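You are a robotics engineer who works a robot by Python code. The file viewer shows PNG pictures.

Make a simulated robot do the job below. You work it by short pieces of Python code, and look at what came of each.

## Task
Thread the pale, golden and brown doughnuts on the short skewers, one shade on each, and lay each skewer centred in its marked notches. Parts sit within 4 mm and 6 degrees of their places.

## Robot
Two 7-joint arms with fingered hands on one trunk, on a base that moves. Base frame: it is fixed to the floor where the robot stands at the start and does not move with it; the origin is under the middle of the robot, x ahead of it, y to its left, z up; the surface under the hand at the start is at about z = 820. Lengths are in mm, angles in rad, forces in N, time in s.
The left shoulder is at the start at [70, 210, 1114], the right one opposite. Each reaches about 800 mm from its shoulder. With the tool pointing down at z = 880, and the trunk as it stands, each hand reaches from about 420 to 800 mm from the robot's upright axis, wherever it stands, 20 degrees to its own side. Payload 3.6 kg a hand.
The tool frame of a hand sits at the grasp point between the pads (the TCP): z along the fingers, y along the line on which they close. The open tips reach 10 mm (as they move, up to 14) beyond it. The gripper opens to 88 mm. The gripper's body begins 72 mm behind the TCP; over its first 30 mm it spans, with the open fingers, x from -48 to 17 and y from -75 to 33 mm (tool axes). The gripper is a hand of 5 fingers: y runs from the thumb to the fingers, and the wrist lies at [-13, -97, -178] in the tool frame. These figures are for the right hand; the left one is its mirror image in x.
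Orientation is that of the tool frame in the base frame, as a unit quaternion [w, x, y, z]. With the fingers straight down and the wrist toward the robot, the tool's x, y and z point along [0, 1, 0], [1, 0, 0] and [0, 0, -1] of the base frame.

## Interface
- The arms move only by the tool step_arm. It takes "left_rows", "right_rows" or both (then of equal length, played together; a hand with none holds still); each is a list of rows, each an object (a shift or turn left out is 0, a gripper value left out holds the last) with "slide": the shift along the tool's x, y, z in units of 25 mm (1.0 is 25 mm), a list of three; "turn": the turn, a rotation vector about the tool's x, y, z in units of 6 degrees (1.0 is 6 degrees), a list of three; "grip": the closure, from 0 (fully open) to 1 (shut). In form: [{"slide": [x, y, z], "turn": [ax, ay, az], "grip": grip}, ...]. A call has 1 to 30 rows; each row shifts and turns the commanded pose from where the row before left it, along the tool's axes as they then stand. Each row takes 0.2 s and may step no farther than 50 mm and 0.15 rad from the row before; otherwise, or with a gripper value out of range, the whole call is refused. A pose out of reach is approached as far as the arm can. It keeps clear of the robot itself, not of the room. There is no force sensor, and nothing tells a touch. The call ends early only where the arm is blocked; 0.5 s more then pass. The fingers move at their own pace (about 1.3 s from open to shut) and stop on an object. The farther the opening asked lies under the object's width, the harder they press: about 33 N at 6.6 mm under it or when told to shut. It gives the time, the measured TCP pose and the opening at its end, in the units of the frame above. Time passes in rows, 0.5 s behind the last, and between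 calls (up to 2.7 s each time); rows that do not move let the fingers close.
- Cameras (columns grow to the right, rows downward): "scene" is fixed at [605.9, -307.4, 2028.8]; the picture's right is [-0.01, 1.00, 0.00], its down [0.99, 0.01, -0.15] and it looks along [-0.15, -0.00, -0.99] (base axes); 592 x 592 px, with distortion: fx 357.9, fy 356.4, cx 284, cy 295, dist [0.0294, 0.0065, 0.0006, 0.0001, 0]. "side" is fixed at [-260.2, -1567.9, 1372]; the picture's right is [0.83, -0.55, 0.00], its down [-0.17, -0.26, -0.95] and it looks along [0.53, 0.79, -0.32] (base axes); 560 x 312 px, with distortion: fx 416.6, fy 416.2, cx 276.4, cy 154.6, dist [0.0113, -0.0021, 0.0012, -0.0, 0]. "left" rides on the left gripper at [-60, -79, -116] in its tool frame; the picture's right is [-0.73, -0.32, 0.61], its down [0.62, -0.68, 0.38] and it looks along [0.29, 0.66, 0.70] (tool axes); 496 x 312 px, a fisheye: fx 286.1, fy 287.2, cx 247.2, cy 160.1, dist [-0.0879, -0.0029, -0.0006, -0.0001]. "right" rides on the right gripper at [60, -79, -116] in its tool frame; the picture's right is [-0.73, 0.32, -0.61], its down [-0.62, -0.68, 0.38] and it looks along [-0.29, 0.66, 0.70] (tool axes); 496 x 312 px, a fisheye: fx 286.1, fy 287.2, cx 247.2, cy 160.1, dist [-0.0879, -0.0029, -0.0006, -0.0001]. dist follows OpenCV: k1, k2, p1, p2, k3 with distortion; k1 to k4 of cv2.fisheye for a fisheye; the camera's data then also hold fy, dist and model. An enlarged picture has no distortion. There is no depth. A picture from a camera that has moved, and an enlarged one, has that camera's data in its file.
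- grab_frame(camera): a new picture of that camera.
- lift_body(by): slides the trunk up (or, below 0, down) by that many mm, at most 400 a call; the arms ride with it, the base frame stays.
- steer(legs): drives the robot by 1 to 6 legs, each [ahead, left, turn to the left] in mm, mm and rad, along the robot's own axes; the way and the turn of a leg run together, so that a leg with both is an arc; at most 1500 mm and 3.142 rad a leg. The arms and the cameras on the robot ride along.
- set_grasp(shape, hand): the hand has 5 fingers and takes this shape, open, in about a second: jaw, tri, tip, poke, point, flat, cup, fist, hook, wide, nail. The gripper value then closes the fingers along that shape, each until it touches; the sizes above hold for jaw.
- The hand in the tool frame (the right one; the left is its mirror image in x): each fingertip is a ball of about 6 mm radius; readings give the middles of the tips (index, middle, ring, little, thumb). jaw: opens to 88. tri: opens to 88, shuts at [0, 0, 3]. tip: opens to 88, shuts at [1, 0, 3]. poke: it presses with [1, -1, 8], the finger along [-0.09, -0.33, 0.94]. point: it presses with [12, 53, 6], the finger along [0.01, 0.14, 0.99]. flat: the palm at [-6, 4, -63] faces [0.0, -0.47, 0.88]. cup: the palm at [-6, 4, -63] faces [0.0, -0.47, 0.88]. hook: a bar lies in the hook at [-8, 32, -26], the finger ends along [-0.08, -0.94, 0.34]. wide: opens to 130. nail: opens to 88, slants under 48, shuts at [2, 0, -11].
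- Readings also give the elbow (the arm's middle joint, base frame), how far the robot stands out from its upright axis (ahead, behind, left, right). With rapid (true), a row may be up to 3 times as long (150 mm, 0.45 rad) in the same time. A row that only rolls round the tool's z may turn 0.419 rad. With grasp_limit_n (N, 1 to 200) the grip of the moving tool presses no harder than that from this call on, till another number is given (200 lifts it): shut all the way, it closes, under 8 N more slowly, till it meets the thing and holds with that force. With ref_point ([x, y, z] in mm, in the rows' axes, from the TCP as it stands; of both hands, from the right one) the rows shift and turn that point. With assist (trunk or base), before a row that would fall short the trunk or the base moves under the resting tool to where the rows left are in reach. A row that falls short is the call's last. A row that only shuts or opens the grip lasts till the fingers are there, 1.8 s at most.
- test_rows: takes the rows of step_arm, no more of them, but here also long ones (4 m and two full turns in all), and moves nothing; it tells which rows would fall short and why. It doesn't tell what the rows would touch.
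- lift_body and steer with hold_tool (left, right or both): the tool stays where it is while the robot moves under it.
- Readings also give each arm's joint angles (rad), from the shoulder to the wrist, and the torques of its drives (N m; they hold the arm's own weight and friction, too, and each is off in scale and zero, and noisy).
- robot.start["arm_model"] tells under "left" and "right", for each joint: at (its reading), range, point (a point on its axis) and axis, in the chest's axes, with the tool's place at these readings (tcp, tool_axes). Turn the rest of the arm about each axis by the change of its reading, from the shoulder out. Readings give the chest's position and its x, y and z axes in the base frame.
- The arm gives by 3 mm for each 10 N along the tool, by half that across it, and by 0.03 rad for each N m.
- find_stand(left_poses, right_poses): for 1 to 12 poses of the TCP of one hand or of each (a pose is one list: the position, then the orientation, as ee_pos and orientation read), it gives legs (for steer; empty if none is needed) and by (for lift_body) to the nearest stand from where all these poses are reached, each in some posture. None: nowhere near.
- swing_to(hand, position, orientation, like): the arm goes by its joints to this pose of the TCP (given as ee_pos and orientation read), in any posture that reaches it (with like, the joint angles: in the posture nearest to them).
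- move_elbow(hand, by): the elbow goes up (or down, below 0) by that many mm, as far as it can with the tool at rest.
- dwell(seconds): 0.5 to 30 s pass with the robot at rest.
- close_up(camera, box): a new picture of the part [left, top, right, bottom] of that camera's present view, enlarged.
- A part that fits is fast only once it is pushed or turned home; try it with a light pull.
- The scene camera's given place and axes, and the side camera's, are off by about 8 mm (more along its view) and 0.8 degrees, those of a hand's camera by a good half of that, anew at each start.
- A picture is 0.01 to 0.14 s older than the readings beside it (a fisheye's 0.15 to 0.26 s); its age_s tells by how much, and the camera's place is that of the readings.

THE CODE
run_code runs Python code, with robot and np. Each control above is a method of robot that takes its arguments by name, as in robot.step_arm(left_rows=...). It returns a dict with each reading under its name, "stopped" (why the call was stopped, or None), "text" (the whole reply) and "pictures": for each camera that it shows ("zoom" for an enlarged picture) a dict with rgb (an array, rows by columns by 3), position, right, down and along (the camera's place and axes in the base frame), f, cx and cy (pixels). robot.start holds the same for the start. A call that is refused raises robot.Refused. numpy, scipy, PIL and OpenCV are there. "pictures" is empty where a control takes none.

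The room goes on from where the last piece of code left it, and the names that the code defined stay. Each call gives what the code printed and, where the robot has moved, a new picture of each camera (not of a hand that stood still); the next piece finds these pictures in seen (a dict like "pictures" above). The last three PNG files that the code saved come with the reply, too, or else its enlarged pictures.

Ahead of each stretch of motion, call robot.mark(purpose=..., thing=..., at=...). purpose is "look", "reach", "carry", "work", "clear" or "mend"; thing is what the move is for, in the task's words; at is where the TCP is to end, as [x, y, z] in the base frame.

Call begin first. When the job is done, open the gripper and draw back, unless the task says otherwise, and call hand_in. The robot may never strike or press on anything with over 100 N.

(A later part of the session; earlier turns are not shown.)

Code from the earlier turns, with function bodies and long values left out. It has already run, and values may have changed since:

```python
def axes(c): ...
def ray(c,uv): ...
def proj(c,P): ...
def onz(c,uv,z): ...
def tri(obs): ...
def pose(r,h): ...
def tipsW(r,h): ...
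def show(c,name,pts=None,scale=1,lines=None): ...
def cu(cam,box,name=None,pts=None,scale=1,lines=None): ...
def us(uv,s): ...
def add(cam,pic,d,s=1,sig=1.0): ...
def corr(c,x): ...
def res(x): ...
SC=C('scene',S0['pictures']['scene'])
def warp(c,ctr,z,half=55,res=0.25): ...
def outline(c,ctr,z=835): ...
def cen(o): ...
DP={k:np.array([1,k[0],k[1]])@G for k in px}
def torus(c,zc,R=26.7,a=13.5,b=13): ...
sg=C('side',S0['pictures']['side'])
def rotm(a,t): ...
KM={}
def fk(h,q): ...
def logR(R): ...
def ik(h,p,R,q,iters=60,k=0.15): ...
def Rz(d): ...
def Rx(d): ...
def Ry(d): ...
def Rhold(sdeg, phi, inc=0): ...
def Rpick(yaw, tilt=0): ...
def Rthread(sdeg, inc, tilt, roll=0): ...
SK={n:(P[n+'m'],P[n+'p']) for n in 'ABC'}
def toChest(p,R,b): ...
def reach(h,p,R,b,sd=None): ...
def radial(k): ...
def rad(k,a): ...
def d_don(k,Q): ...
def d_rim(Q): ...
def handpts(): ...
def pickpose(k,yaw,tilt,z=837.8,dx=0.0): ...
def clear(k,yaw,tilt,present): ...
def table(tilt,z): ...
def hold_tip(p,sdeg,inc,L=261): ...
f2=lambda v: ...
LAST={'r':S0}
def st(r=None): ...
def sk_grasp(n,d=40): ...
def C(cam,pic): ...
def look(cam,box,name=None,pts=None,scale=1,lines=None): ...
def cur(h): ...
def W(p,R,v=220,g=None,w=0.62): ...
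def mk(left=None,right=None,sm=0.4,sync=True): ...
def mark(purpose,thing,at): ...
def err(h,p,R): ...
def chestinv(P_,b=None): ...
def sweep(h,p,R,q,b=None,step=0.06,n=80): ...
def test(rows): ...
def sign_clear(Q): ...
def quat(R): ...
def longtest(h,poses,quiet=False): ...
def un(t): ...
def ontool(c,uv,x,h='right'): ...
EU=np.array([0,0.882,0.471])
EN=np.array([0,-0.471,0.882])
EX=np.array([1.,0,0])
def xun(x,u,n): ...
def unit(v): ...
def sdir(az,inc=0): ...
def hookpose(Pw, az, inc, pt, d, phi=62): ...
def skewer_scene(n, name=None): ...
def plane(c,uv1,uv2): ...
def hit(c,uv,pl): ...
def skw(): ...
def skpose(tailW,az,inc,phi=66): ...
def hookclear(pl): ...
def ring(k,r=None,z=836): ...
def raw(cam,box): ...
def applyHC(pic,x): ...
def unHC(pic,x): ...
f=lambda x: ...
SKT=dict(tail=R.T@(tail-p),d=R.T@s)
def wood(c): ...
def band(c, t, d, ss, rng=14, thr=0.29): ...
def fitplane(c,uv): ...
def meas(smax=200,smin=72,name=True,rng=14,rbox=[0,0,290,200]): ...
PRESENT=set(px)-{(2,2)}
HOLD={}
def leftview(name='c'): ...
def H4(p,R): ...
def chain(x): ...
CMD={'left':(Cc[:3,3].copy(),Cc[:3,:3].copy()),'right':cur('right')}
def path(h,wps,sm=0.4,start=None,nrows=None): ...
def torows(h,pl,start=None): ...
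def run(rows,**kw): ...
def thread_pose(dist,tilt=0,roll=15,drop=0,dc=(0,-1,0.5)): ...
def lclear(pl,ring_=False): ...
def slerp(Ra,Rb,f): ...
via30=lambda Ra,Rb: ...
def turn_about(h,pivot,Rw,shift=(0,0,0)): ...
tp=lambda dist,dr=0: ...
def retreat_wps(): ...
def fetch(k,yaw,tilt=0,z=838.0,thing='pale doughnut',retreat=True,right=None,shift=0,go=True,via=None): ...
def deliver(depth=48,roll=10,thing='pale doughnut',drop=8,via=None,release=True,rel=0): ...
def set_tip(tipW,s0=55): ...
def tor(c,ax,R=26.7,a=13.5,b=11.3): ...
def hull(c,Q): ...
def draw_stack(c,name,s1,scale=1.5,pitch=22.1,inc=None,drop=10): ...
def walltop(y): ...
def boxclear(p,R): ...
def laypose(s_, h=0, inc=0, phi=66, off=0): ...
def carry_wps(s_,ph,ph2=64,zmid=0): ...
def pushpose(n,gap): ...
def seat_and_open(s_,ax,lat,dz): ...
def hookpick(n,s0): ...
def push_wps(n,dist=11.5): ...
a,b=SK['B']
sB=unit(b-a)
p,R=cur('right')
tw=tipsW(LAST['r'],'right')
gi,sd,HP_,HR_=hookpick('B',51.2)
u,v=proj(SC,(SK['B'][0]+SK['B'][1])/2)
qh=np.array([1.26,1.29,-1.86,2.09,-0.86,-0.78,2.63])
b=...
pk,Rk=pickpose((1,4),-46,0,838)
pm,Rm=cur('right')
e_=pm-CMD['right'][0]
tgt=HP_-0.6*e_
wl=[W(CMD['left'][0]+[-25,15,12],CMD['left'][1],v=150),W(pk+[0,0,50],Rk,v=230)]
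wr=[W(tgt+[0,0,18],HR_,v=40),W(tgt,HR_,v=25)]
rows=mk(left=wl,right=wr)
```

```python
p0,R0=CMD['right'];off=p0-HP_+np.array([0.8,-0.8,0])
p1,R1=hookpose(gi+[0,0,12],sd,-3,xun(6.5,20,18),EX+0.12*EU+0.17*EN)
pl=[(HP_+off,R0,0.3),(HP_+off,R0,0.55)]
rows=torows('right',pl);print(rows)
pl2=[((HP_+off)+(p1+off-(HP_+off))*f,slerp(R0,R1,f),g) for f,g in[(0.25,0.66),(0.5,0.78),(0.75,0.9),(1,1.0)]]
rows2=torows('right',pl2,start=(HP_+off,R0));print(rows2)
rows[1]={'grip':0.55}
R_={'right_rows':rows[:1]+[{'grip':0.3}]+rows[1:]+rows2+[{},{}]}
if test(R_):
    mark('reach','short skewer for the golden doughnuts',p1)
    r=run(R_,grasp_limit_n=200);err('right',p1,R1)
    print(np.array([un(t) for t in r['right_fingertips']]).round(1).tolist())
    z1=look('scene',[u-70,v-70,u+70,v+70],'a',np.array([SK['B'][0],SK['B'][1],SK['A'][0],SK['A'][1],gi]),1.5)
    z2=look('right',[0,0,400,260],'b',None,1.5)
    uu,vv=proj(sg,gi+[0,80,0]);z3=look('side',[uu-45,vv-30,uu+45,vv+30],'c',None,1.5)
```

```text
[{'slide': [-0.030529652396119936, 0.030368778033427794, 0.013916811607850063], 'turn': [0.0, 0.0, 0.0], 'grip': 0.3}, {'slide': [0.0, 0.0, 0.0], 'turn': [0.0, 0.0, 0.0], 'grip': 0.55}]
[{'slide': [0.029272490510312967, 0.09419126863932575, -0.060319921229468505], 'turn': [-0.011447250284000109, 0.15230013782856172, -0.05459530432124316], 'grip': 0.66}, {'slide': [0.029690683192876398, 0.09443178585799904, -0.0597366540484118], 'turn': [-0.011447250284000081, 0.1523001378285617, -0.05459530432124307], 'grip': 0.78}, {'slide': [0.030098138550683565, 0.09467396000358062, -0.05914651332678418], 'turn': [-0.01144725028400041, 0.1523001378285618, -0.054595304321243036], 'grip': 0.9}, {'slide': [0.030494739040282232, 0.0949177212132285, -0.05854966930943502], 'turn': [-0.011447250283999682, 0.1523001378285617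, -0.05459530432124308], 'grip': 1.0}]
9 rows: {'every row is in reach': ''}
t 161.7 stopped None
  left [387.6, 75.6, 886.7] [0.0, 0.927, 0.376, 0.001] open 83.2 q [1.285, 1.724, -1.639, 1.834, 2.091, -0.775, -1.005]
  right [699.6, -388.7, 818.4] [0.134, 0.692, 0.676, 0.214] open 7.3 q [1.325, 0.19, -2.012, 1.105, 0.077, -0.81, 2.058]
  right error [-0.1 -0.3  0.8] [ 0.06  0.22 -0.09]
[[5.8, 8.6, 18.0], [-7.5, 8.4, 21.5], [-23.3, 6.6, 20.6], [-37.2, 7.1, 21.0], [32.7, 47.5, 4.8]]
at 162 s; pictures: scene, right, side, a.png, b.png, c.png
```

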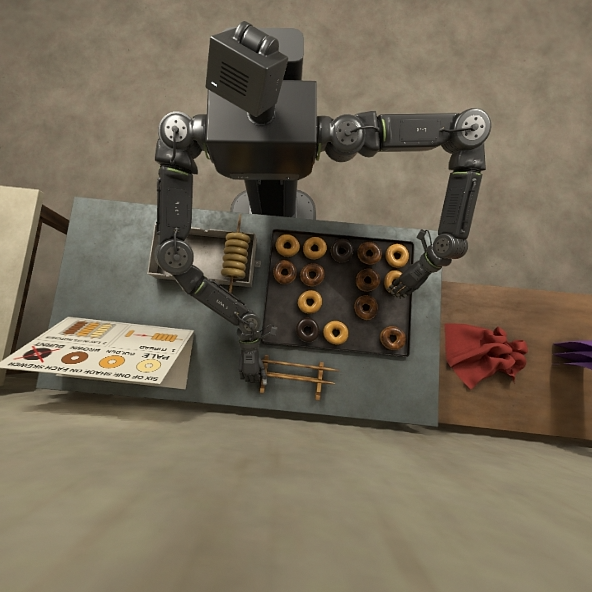

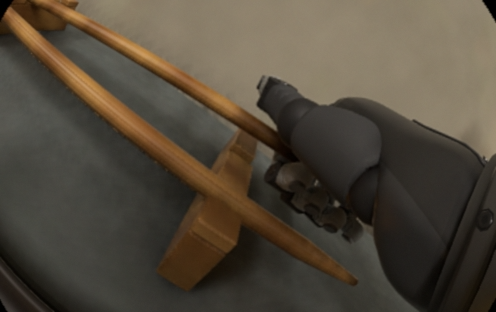

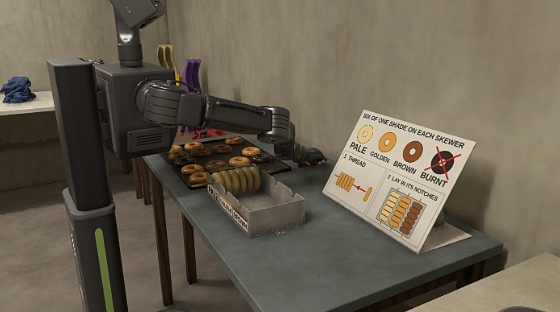

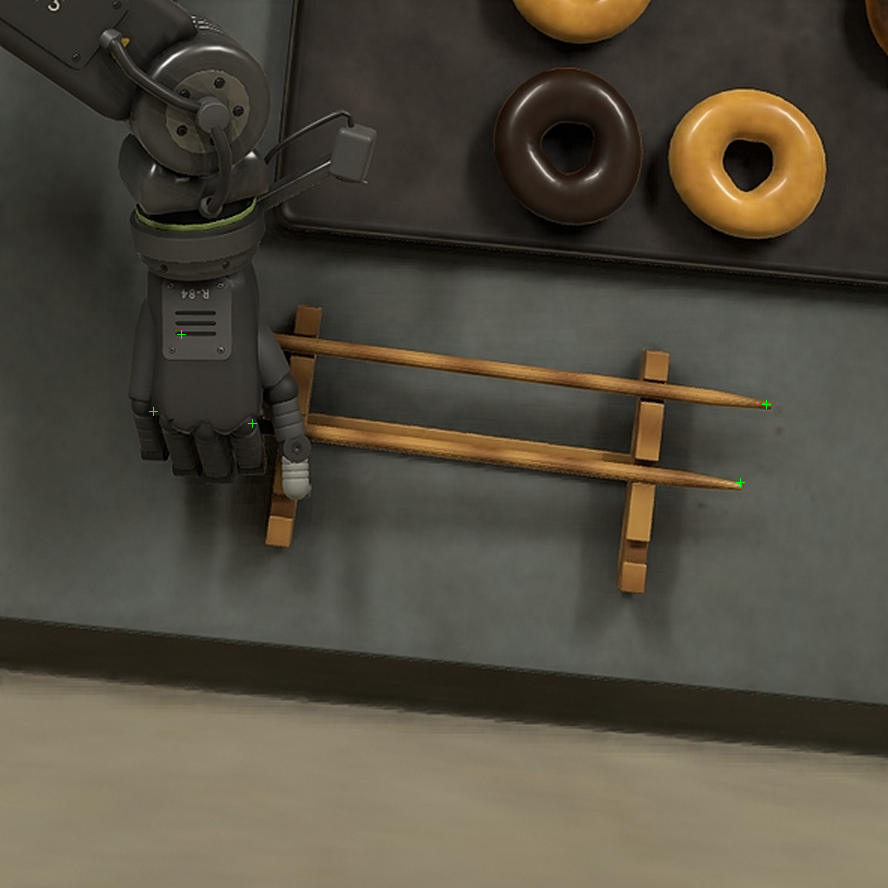

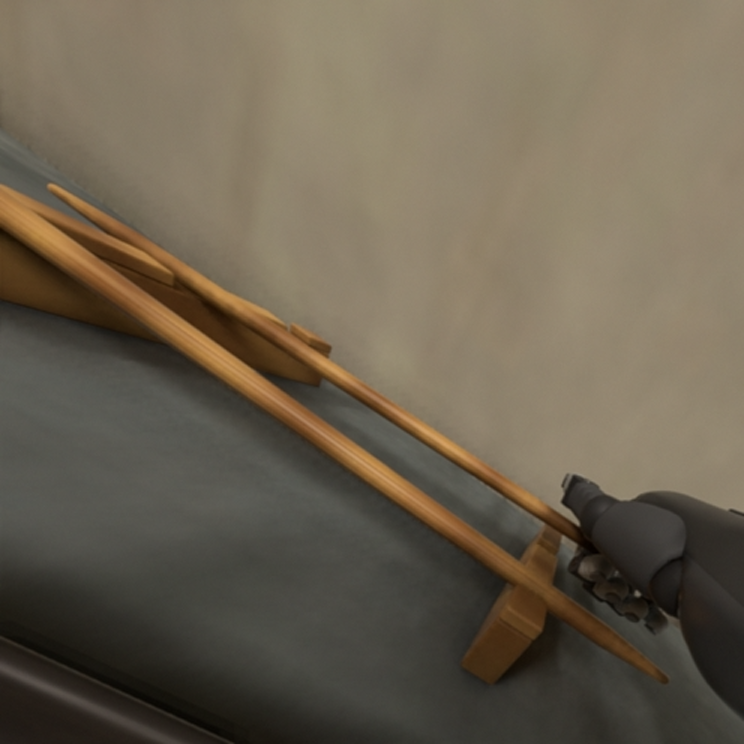

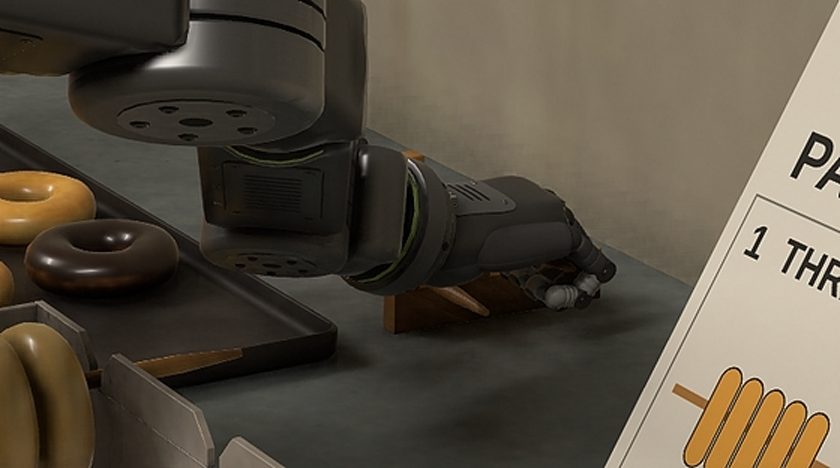

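```python
X,res=tri([(z1,us((741,486),1.5)),(z2,us((48,187),1.5))]);print(X,res)
p,R=cur('right')
tg=xun(6.5,20,18);SKT['d']=unit(R.T@(X-p)-tg);SKT['tail']=R.T@(X-p)-301*SKT['d']
zs_,zr_=meas(200,100,rng=7,rbox=[0,0,290,200])
```

```text
[ 722.381 -136.697  843.875] [1.1, 1.1]
Traceback (most recent call last):
  File "code85", line 4, in <module>
    zs_,zr_=meas(200,100,rng=7,rbox=[0,0,290,200])
            ~~~~^^^^^^^^^^^^^^^^^^^^^^^^^^^^^^^^^^
  File "code45", line 29, in meas
    us_=band(zs,t,d,np.r_[np.arange(smin+5,smax,3)],rng);ps=fitplane(zs,us_)
                                                            ~~~~~~~~^^^^^^^^
  File "code45", line 20, in fitplane
    r_=ray(c,uv);keep=np.ones(len(r_),bool)
  File "code3", line 14, in ray
    else: n=cv2.undistortPoints(uv,K,None)
            ~~~~~~~~~~~~~~~~~~~^^^^^^^^^^^
cv2.error: OpenCV(4.12.0) /io/opencv/modules/calib3d/src/undistort.dispatch.cpp:347: error: (-215:Assertion failed) CV_IS_MAT(_src) && CV_IS_MAT(_dst) && (_src->rows == 1 || _src->cols == 1) && (_dst->rows == 1 || _dst->cols == 1) && _src->cols + _src->rows - 1 == _dst->rows + _dst->cols - 1 && (CV_MAT_TYPE(_src->type) == CV_32FC2 || CV_MAT_TYPE(_src->type) == CV_64FC2) && (CV_MAT_TYPE(_dst->type) == CV_32FC2 || CV_MAT_TYPE(_dst->type) == CV_64FC2) in function 'cvUndistortPointsInternal'
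at 162 s; pictures: 357_zoom.png, 358_zoom.png
```

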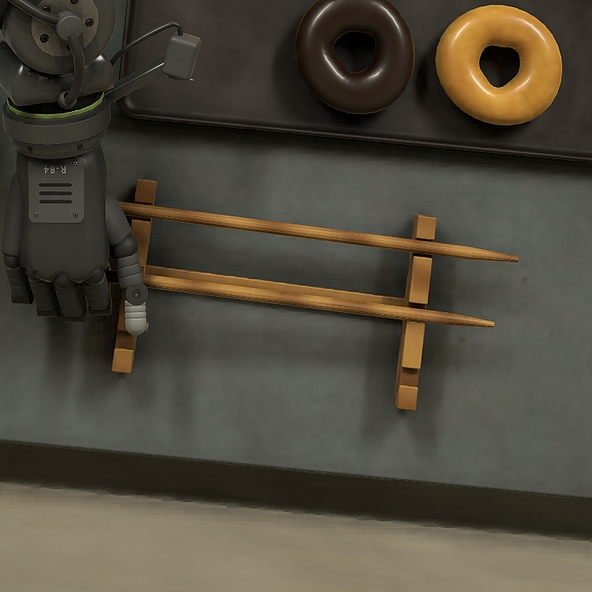

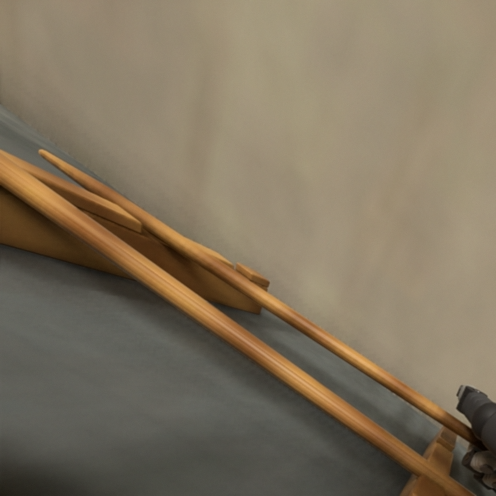

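```python
p2,R2=hookpose(gi+[0,0,50],sd,4,xun(6.5,13.5,13),0.95*EX+0.16*EU+0.27*EN,58)
rows=mk(right=[W(p2,R2,v=42,w=0.2)],sm=0.4);rows['right_rows']+=[{},{}]
print(np.degrees(logR(R2@CMD['right'][1].T)))
if test(rows):
    mark('carry','short skewer for the golden doughnuts',p2)
    r=run(rows,grasp_limit_n=200);err('right',p2,R2)
    print(np.array([un(t) for t in r['right_fingertips']]).round(1).tolist())
    z1=look('scene',[u-70,v-70,u+70,v+70],'a',None,1.5)
    z2=look('right',[0,0,400,260],'b',None,1.5)
```

```text
[12.35  -6.204  2.843]
11 rows: {'every row is in reach': ''}
t 164.2 stopped None
  left [387.6, 75.6, 886.8] [0.0, 0.927, 0.376, 0.001] open 83.2 q [1.292, 1.728, -1.637, 1.836, 2.087, -0.78, -1.0]
  right [710.2, -377.5, 856.2] [0.092, 0.673, 0.658, 0.326] open 0.4 q [1.302, 0.264, -1.918, 1.152, -0.192, -0.733, 2.32]
  right error [-0.6  0.   3. ] [-0.12 -0.02 -0.09]
[[6.9, -0.7, 9.7], [-8.3, -2.6, 8.2], [-23.1, -2.2, 8.5], [-37.6, 0.7, 11.2], [32.7, 46.8, 3.5]]
at 164 s; pictures: scene, right, side, a.png, b.png
```

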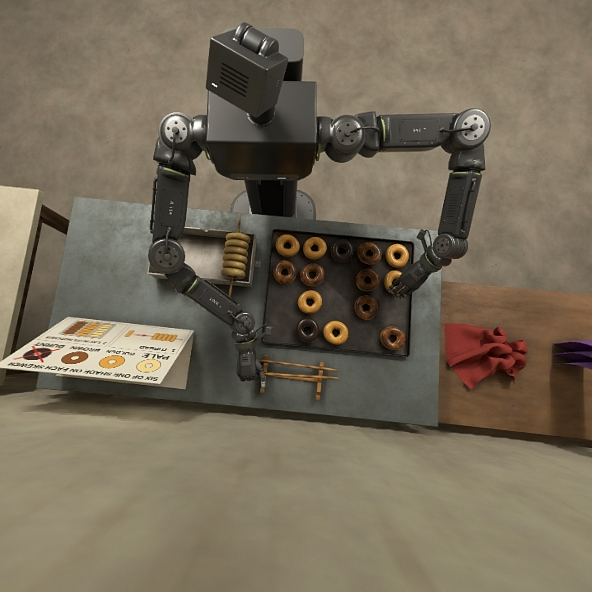

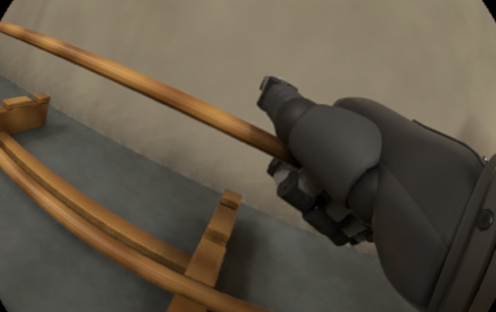

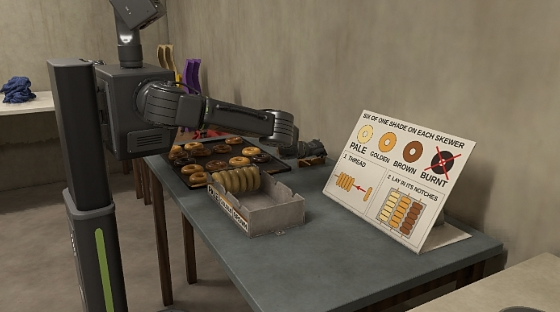

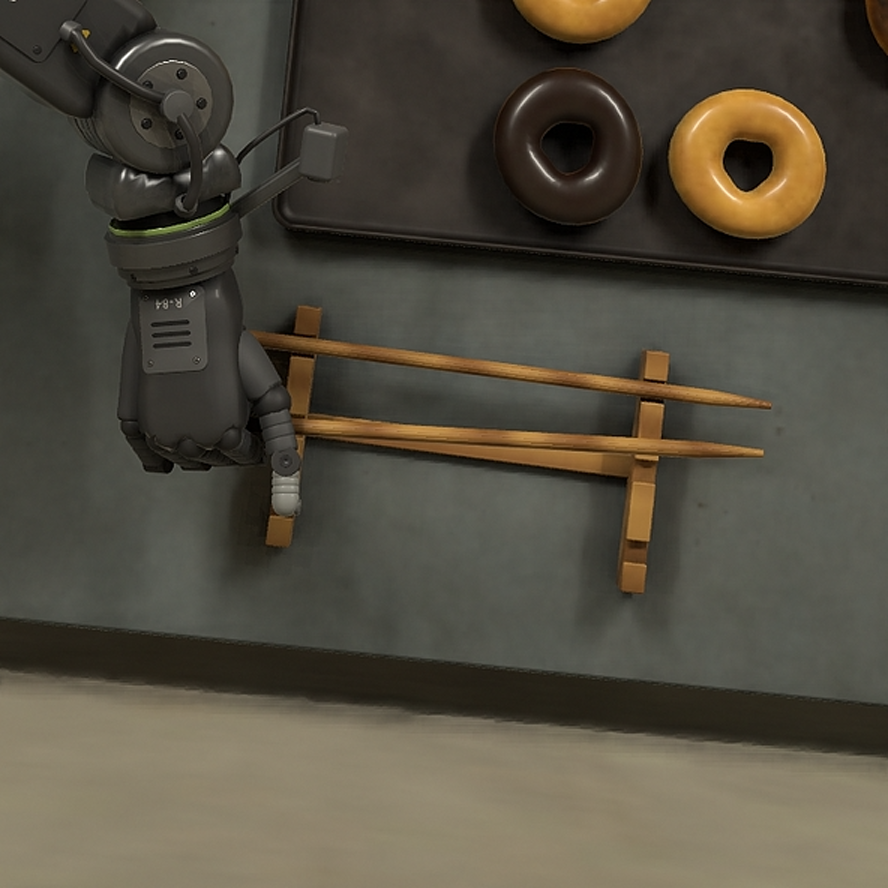

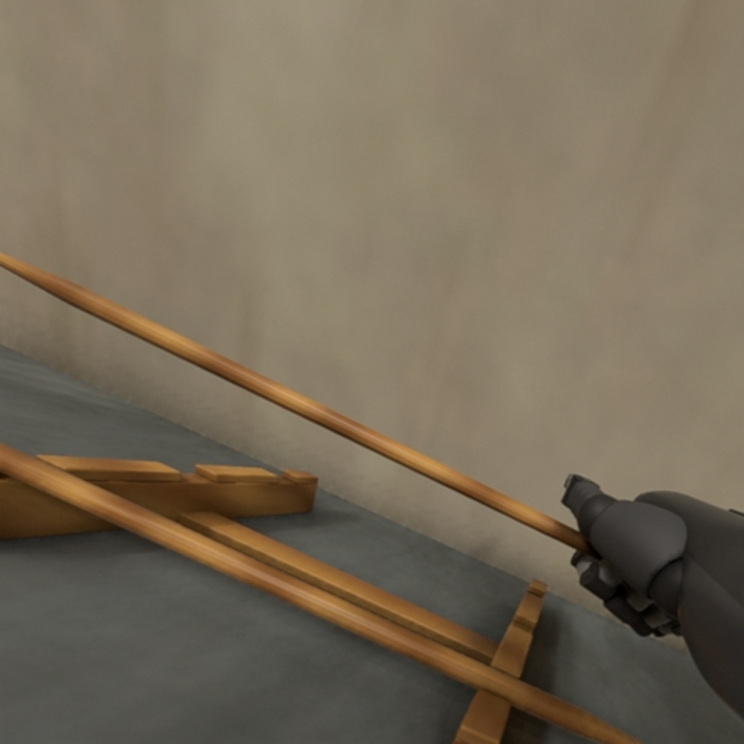

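```python
SKT.update(tail=xun(-44,1,-4),d=unit(0.93*EX+0.12*EU+0.34*EN))
t,d,tip=skw();print(t,d,tip)
zr=look('right',[0,0,290,200]);
show(z1,'a',np.array([t+d*s_ for s_ in(70,80,150,221,231,301)]),1.5);show(zr,'b',np.array([t+d*s_ for s_ in(80,110,150,221,301)]),1.2)
```

```text
[ 682.246 -440.026  896.875] [ 0.082  0.997 -0.009] [ 707.068 -140.064  894.048]
at 164 s; pictures: a.png, b.png
```

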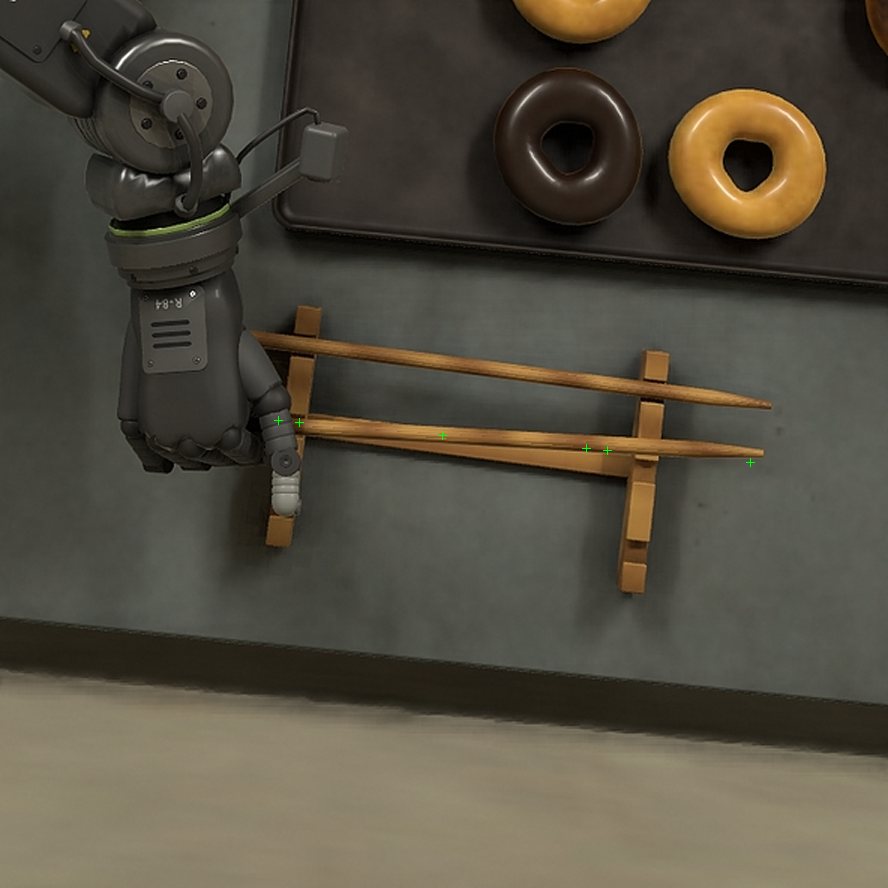

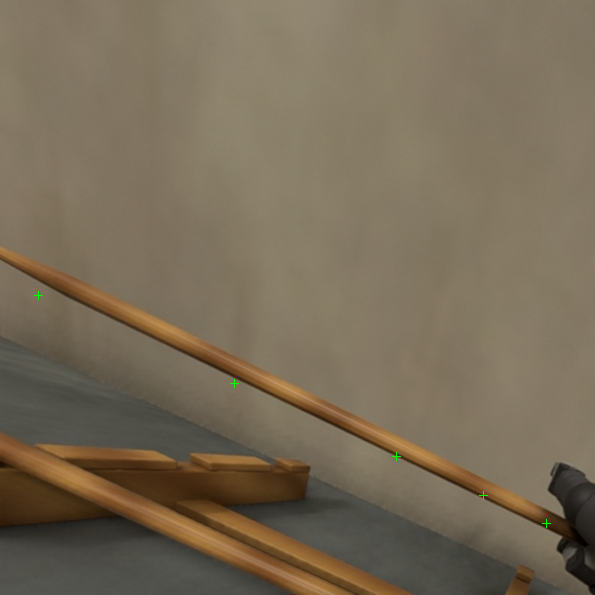

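```python
ur=band(zr,t,d,np.arange(80,220,3),20);pr=fitplane(zr,ur)
tp=hit(z1,us((763,452.5),1.5),pr);X1=hit(z1,us((330,427),1.5),pr)
d2=unit(tp-X1);p,R=cur('right');SKT.update(tail=R.T@(tp-301*d2-p),d=R.T@d2);set_tip(tp)
# after trunk +80
t,d,tip=skw()
b130=(0,-366,0,130)
for nm,(pp,RR) in dict(a=skpose([590,-530,990],92,8,50),hold=skpose([520,-675,985],88,12.5,45)).items():
    L=sweep('right',pp,RR,qh,b130);print(nm,pp.round(),[(q.round(2).tolist(),round(m,2),e.round().tolist()) for q,m,e in L[::12]])
```

```text
tip [ 701.6 -135.   904. ] az/inc 87.1 1.6 tail [-40.5   5.1  -0.9] dir [0.948 0.093 0.303]
a [ 614. -466.  960.] [([1.65, 0.47, -2.52, 1.72, -0.48, -1.11, 2.96], np.float64(0.04), [351.0, -700.0, 1243.0]), ([1.35, 0.69, -2.06, 1.72, -0.58, -0.93, 2.61], np.float64(0.39), [313.0, -751.0, 1177.0]), ([0.99, 0.76, -1.56, 1.72, -0.61, -0.77, 2.28], np.float64(0.65), [272.0, -765.0, 1111.0]), ([0.62, 0.68, -1.05, 1.72, -0.54, -0.6, 1.88], np.float64(0.79), [228.0, -749.0, 1045.0]), ([0.38, 0.51, -0.68, 1.72, -0.34, -0.48, 1.39], np.float64(0.79), [192.0, -709.0, 996.0]), ([0.25, 0.31, -0.41, 1.72, -0.04, -0.43, 0.85], np.float64(0.71), [167.0, -658.0, 964.0]), ([0.18, 0.09, -0.19, 1.72, 0.27, -0.46, 0.28], np.float64(0.49), [151.0, -598.0, 948.0]), ([0.16, -0.19, 0.06, 1.72, 0.51, -0.57, -0.27], np.float64(0.22), [146.0, -521.0, 951.0])]
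hold [ 551. -612.  963.] [([1.49, 1.03, -2.39, 1.89, -0.94, -1.07, 2.98], np.float64(0.02), [242.0, -828.0, 1210.0]), ([1.09, 1.15, -1.86, 1.89, -1.01, -0.88, 2.83], np.float64(0.18), [200.0, -844.0, 1167.0]), ([0.62, 1.15, -1.28, 1.89, -1.05, -0.71, 2.68], np.float64(0.32), [164.0, -844.0, 1126.0]), ([0.23, 1.03, -0.77, 1.89, -1.04, -0.52, 2.49], np.float64(0.52), [128.0, -829.0, 1080.0]), ([-0.01, 0.82, -0.38, 1.89, -0.85, -0.29, 2.09], np.float64(0.63), [95.0, -792.0, 1027.0]), ([-0.07, 0.67, -0.22, 1.89, -0.44, -0.19, 1.55], np.float64(0.63), [81.0, -762.0, 999.0]), ([-0.09, 0.58, -0.13, 1.89, 0.02, -0.17, 1.02], np.float64(0.63), [75.0, -741.0, 984.0]), ([-0.1, 0.48, -0.05, 1.89, 0.48, -0.2, 0.48], np.float64(0.63), [72.0, -717.0, 971.0]), ([-0.1, 0.32, 0.07, 1.89, 0.89, -0.31, -0.06], np.float64(0.63), [70.0, -674.0, 952.0])]
at 164 s; pictures: none, as the robot has not moved
```

```python
before={h:cur(h) for h in('left','right')}
mark('carry','short skewer for the golden doughnuts',cur('right')[0]+[0,0,80])
r=robot.lift_body(by=80);LAST['r']=r;st()
print({k:v for k,v in r.items() if 'chest' in k})
for h in('left','right'):
    print(h,(cur(h)[0]-before[h][0]).round(1),'meas-CMD',(cur(h)[0]-CMD[h][0]-[0,0,80]).round(1))
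    CMD[h]=(CMD[h][0]+[0,0,80],CMD[h][1])
B0=(0,-366,0,130)
print(np.array([un(t) for t in r['right_fingertips']]).round(1).tolist())
```

```text
t 165.8 stopped None
  left [387.2, 75.0, 967.3] [0.001, 0.927, 0.376, 0.0] open 83.2 q [1.382, 1.726, -1.726, 1.834, 2.072, -0.784, -0.997]
  right [711.0, -378.3, 934.0] [0.092, 0.673, 0.658, 0.326] open 0.0 q [1.295, 0.257, -1.922, 1.136, -0.201, -0.73, 2.33]
{'chest position': [1.5, -360.8, 1244.2], 'chest axes': [[1.0, -0.0035, -0.0014], [0.0035, 1.0, -0.0008], [0.0014, 0.0008, 1.0]]}
left [-0.4 -0.6 80.5] meas-CMD [-1.2 -0.1 -0.5]
right [ 0.8 -0.8 77.8] meas-CMD [ 0.4 -0.8 -0.2]
[[6.9, -0.7, 9.7], [-8.3, -2.6, 8.2], [-23.0, -6.5, 4.3], [-36.9, -2.3, 7.5], [32.7, 46.8, 3.5]]
at 166 s; pictures: scene, right, left, side
```

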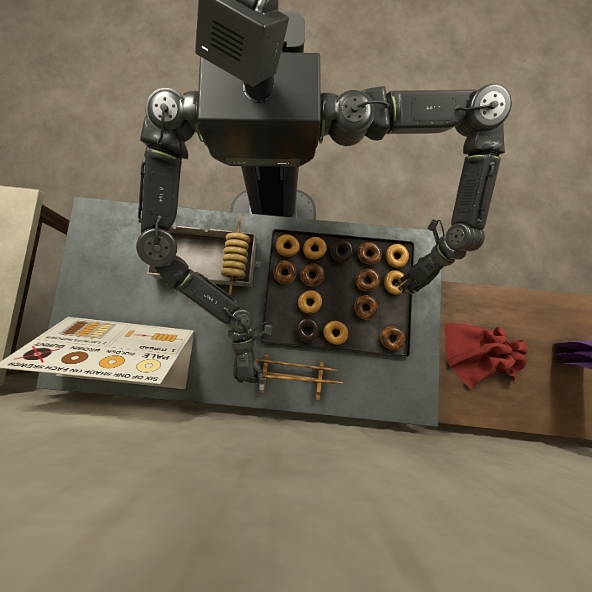

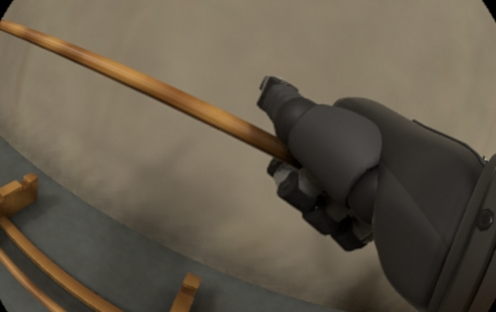

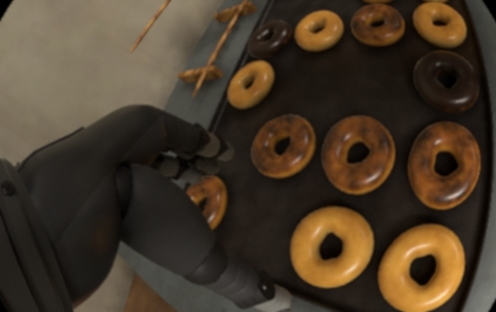

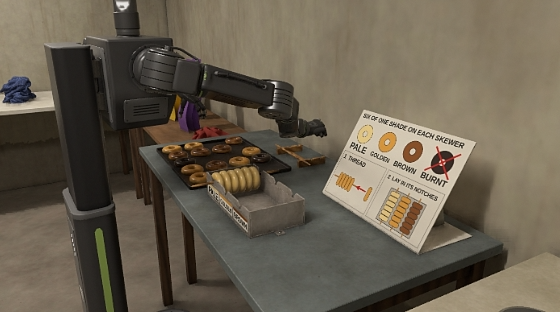

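```python
k=(1,4);pk,Rk=pickpose(k,-46,0,838)
pa,Ra=skpose([590,-535,985],91,8,50);ph,Rh=skpose([520,-675,985],88,12.5,45)
wr=[W(pa,Ra,v=170,w=0.45),W(ph,Rh,v=150,w=0.4)]
wl=[W(pk+[0,0,62],Rk,v=80),W(pk+[0,0,20],Rk,v=70),W(pk,Rk,v=45)]
print(hookclear(path('right',wr,0.6)),np.round(clear(k,-46,0,PRESENT),1))
rows=mk(left=wl,right=wr,sm=0.6)
def grab(k,tilt):
    r=run({'left_rows':[{'grip':1.0},{}]},grasp_limit_n=10);print(' tips',r['left_fingertips'])
    p,R=cur('left');HOLD.update(k=k,tilt=tilt,dc=R.T@(np.r_[DP[k],836]-p),R=R,p=p);PRESENT.discard(k);print(' dc',HOLD['dc']);return r
if test(rows):
    mark('reach','golden doughnut',pk)
    r=run(rows,grasp_limit_n=200);err('right',ph,Rh);err('left',pk,Rk)
    if r['stopped'] is None and np.linalg.norm(cur('left')[0]-pk)<3.5:
        r=grab(k,0)
        print(np.array([un(t) for t in r['right_fingertips']]).round(1).tolist())
    zs_,zr_=meas(220,90,rng=18);leftview()
```

```text
('sign', np.float64(48.0), 'zmin', np.float64(946.0)) [ 3.1 17.9 14.2]
13 rows: {'every row is in reach': ''}
t 169.0 stopped None
  left [387.9, 75.5, 838.4] [0.0, 0.927, 0.376, 0.001] open 83.2 q [1.171, 1.492, -1.927, 1.593, 2.473, -0.468, -1.471]
  right [552.0, -611.9, 961.7] [0.105, 0.643, 0.608, 0.455] open 0.0 q [1.122, 1.147, -1.906, 1.876, -1.026, -0.89, 2.852]
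  right error [ 0.8 -0.2 -1. ] [-0.01 -0.09 -0.13]
  left error [-0.6  0.5  0.4] [ 0.04 -0.11  0.16]
t 170.9 stopped None
  left [387.7, 76.0, 838.5] [0.0, 0.927, 0.374, 0.001] open 72.7 q [1.169, 1.492, -1.925, 1.592, 2.48, -0.469, -1.48]
  right [552.1, -612.0, 961.8] [0.105, 0.643, 0.608, 0.455] open 0.0 q [1.122, 1.147, -1.906, 1.876, -1.026, -0.892, 2.852]
 tips [[-4.7, 44.3, 3.9], [9.7, 44.0, 2.5], [23.4, 39.4, 0.2], [35.7, 38.9, -11.9], [0.3, -39.0, 2.8]]
 dc [-0.137  1.247  2.501]
[[6.9, -0.7, 9.7], [-8.3, -2.6, 8.2], [-23.0, -6.5, 4.3], [-36.8, -3.8, 6.2], [32.4, 48.2, 5.0]]
skewer: n 44 42 tipseen True tip [ 545.9 -383.5 1052.7] moved [14.4 -1.9  3.6] az/inc 84.3 12.9 tail [-39.3   1.7  -3.4] dir [0.937 0.154 0.313]
at 171 s; pictures: scene, right, left, side, a.png, b.png, c.png
```

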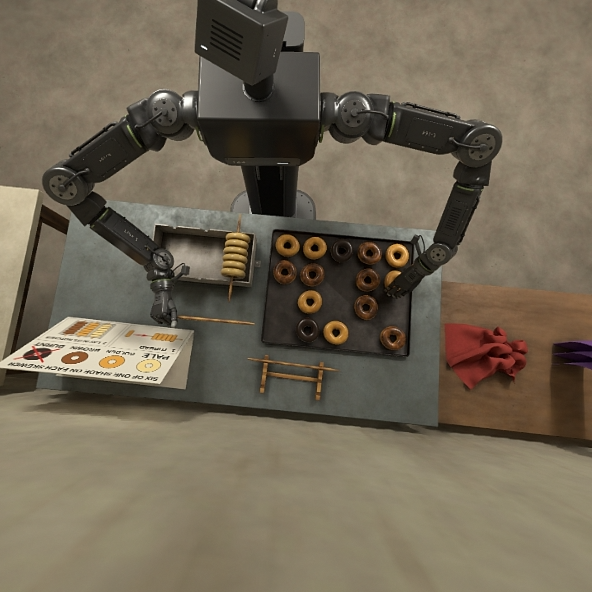

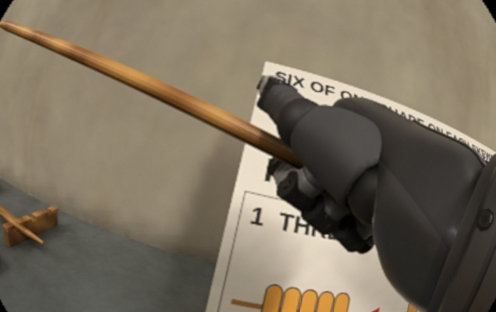

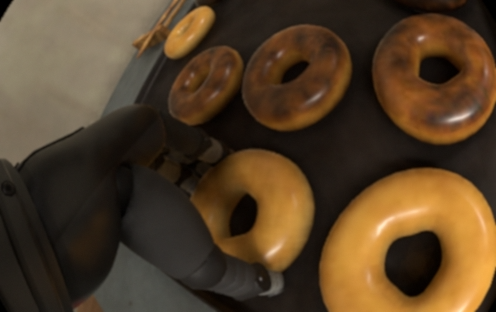

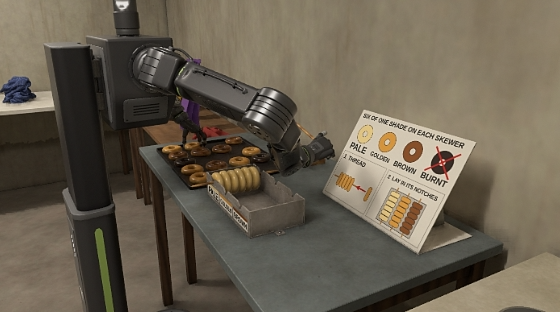

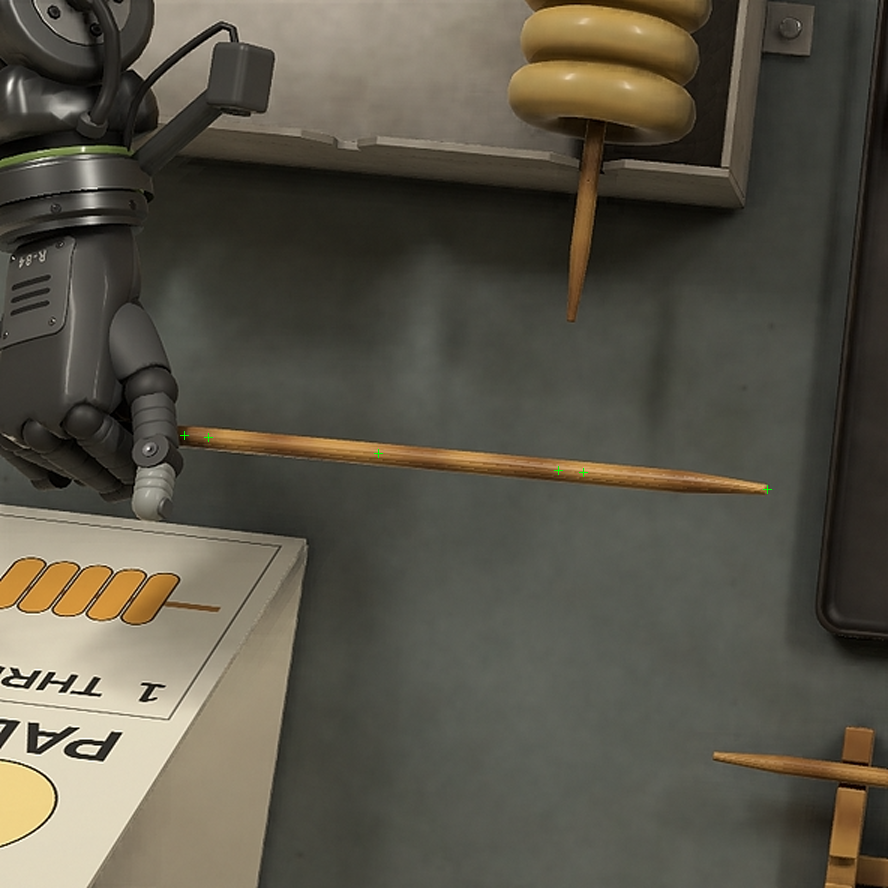

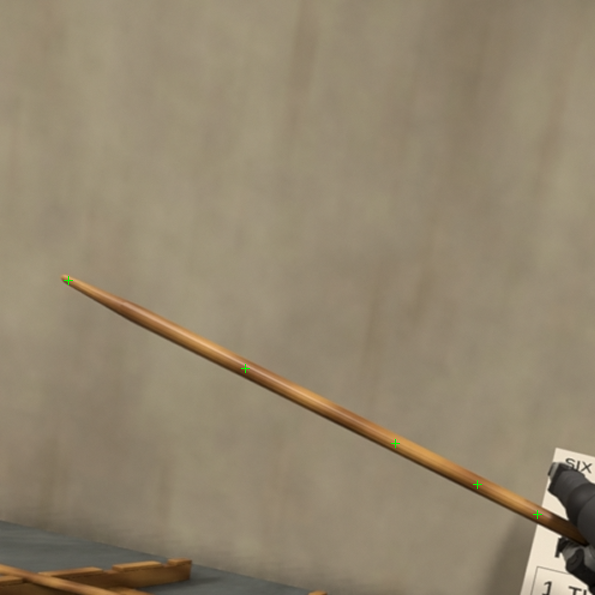

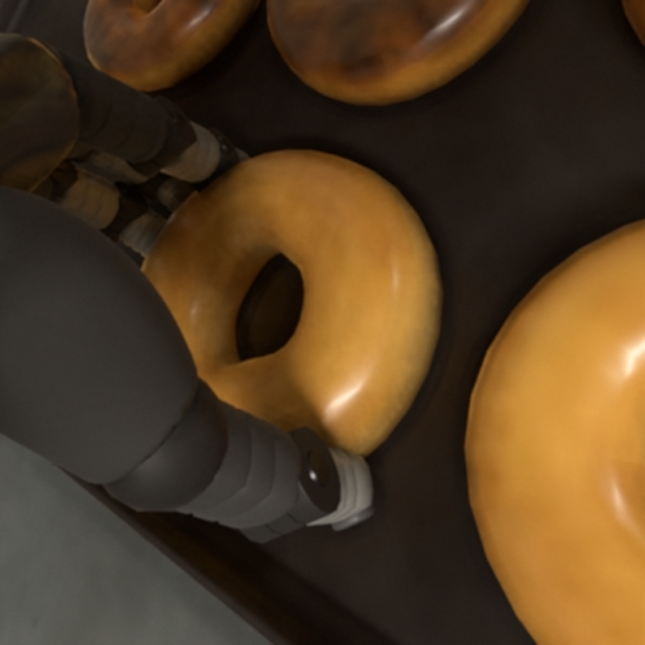

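```python
r=deliver(depth=48,roll=10,thing='golden doughnut',drop=8)
if r:
    t,d,tip=skw();u_,v_=proj(SC,t+200*d);look('scene',[u_-58,v_-58,u_+58,v_+58],'a',np.array([tip]),1.5);look('right',[0,0,290,200],'b',None,1.2)
```

```text
skewer [462, 452, 427, 389, 348, 307, 266, 226, 185, 147, 113, 87, 70, 54, 42, 26, 10, 0, 0, 0]
22 rows: {'every row is in reach': ''}
t 180.2 stopped None
  left [541.2, -425.8, 1034.6] [0.456, 0.624, 0.472, -0.425] open 83.0 q [0.895, 0.579, -1.278, 1.639, 2.339, -0.038, -0.031]
  right [552.9, -612.5, 962.9] [0.106, 0.642, 0.609, 0.454] open 0.0 q [1.161, 1.145, -1.948, 1.881, -1.019, -0.902, 2.857]
  left error [-1.9  0.3 -0.5] [ 0.22  0.06 -0.21]
 right tips [[5.9, -0.4, 9.5], [-8.3, -2.6, 8.2], [-22.8, -7.1, 4.1], [-36.8, -3.8, 6.2], [32.4, 48.2, 5.0]]
at 180 s; pictures: scene, left, side, a.png, b.png
```

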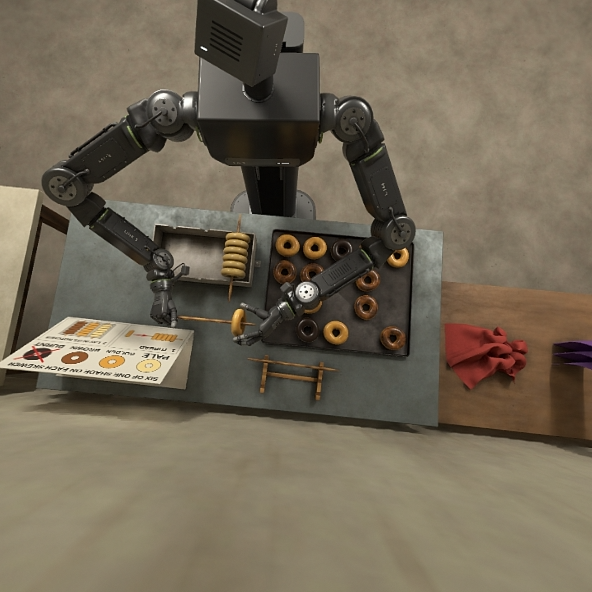

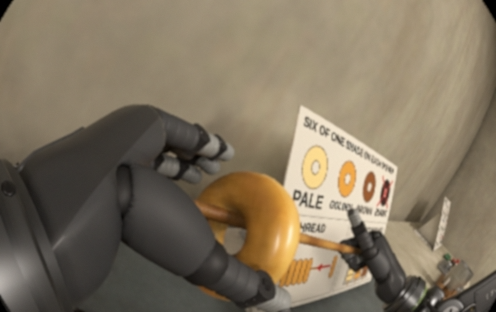

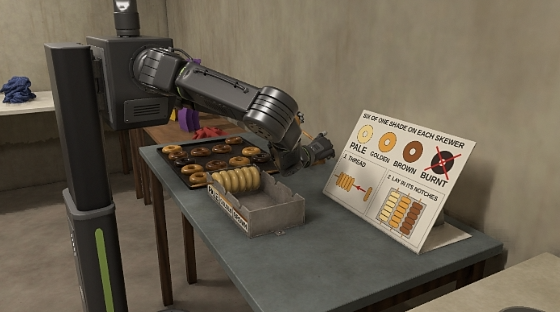

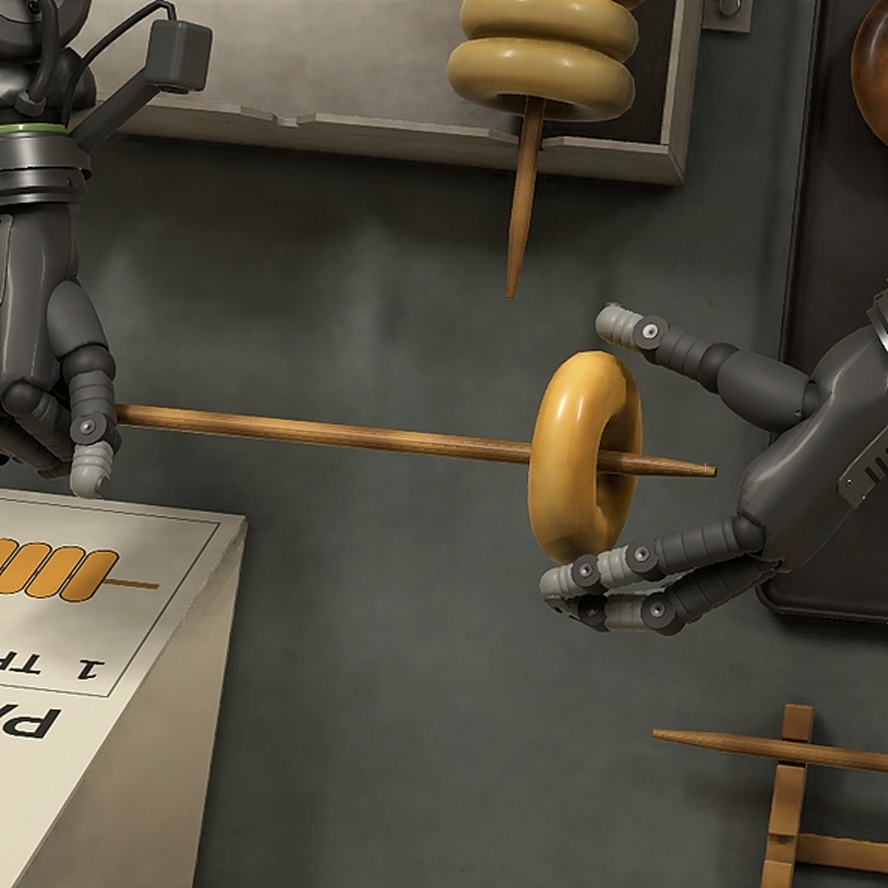

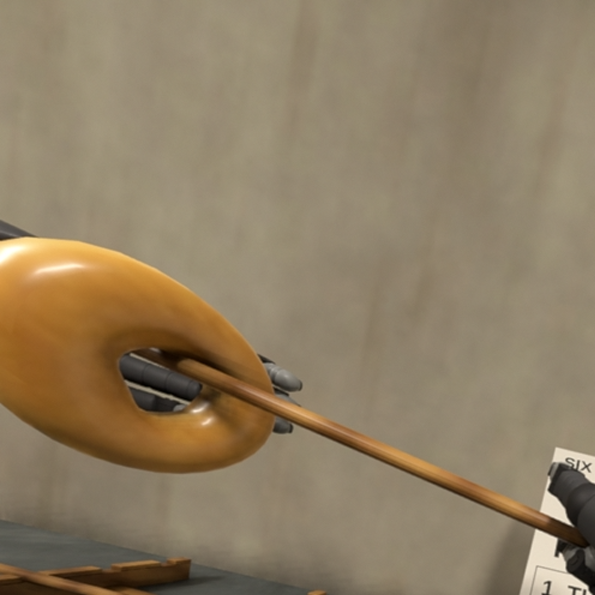

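```python
r=fetch((0,4),-52,thing='golden doughnut')
if r: zs_,zr_=meas(200,90,rng=18);leftview()
```

```text
clearance own/others/rim [ 2.9 14.6 10.4] skewer [2, 5, 36, 53, 69, 100, 138, 179, 221, 261, 302, 345, 388, 433, 467, 486, 492, 495, 496]
22 rows: {'every row is in reach': ''}
t 185.6 stopped None
  left [293.2, 83.3, 837.4] [0.002, 0.945, 0.327, -0.001] open 68.5 q [0.497, 1.684, -1.447, 1.744, 2.798, -0.466, -1.951]
  right [551.5, -612.4, 962.4] [0.106, 0.642, 0.609, 0.454] open 0.0 q [1.157, 1.14, -1.95, 1.874, -1.023, -0.904, 2.861]
  left error [-1.4 -0.1 -0.6] [-0.25  0.03  0.17]
 tips [[-4.8, 42.1, 3.8], [9.6, 43.8, 3.4], [22.7, 38.6, -0.3], [35.9, 39.7, -12.0], [-0.3, -37.9, 2.6]]
 right tips [[5.9, -0.4, 9.5], [-8.3, -2.6, 8.2], [-22.8, -7.1, 4.1], [-36.8, -3.8, 6.2], [32.4, 48.2, 5.0]]
 dc [1.204 0.78  1.399]
skewer: n 37 35 tipseen True tip [ 546.8 -380.2 1038.7] moved [  1.9   3.3 -13.8] az/inc 84.1 9.8 tail [-38.5   2.4  -3.8] dir [0.922 0.142 0.359]
at 186 s; pictures: scene, left, side, a.png, b.png, c.png
```

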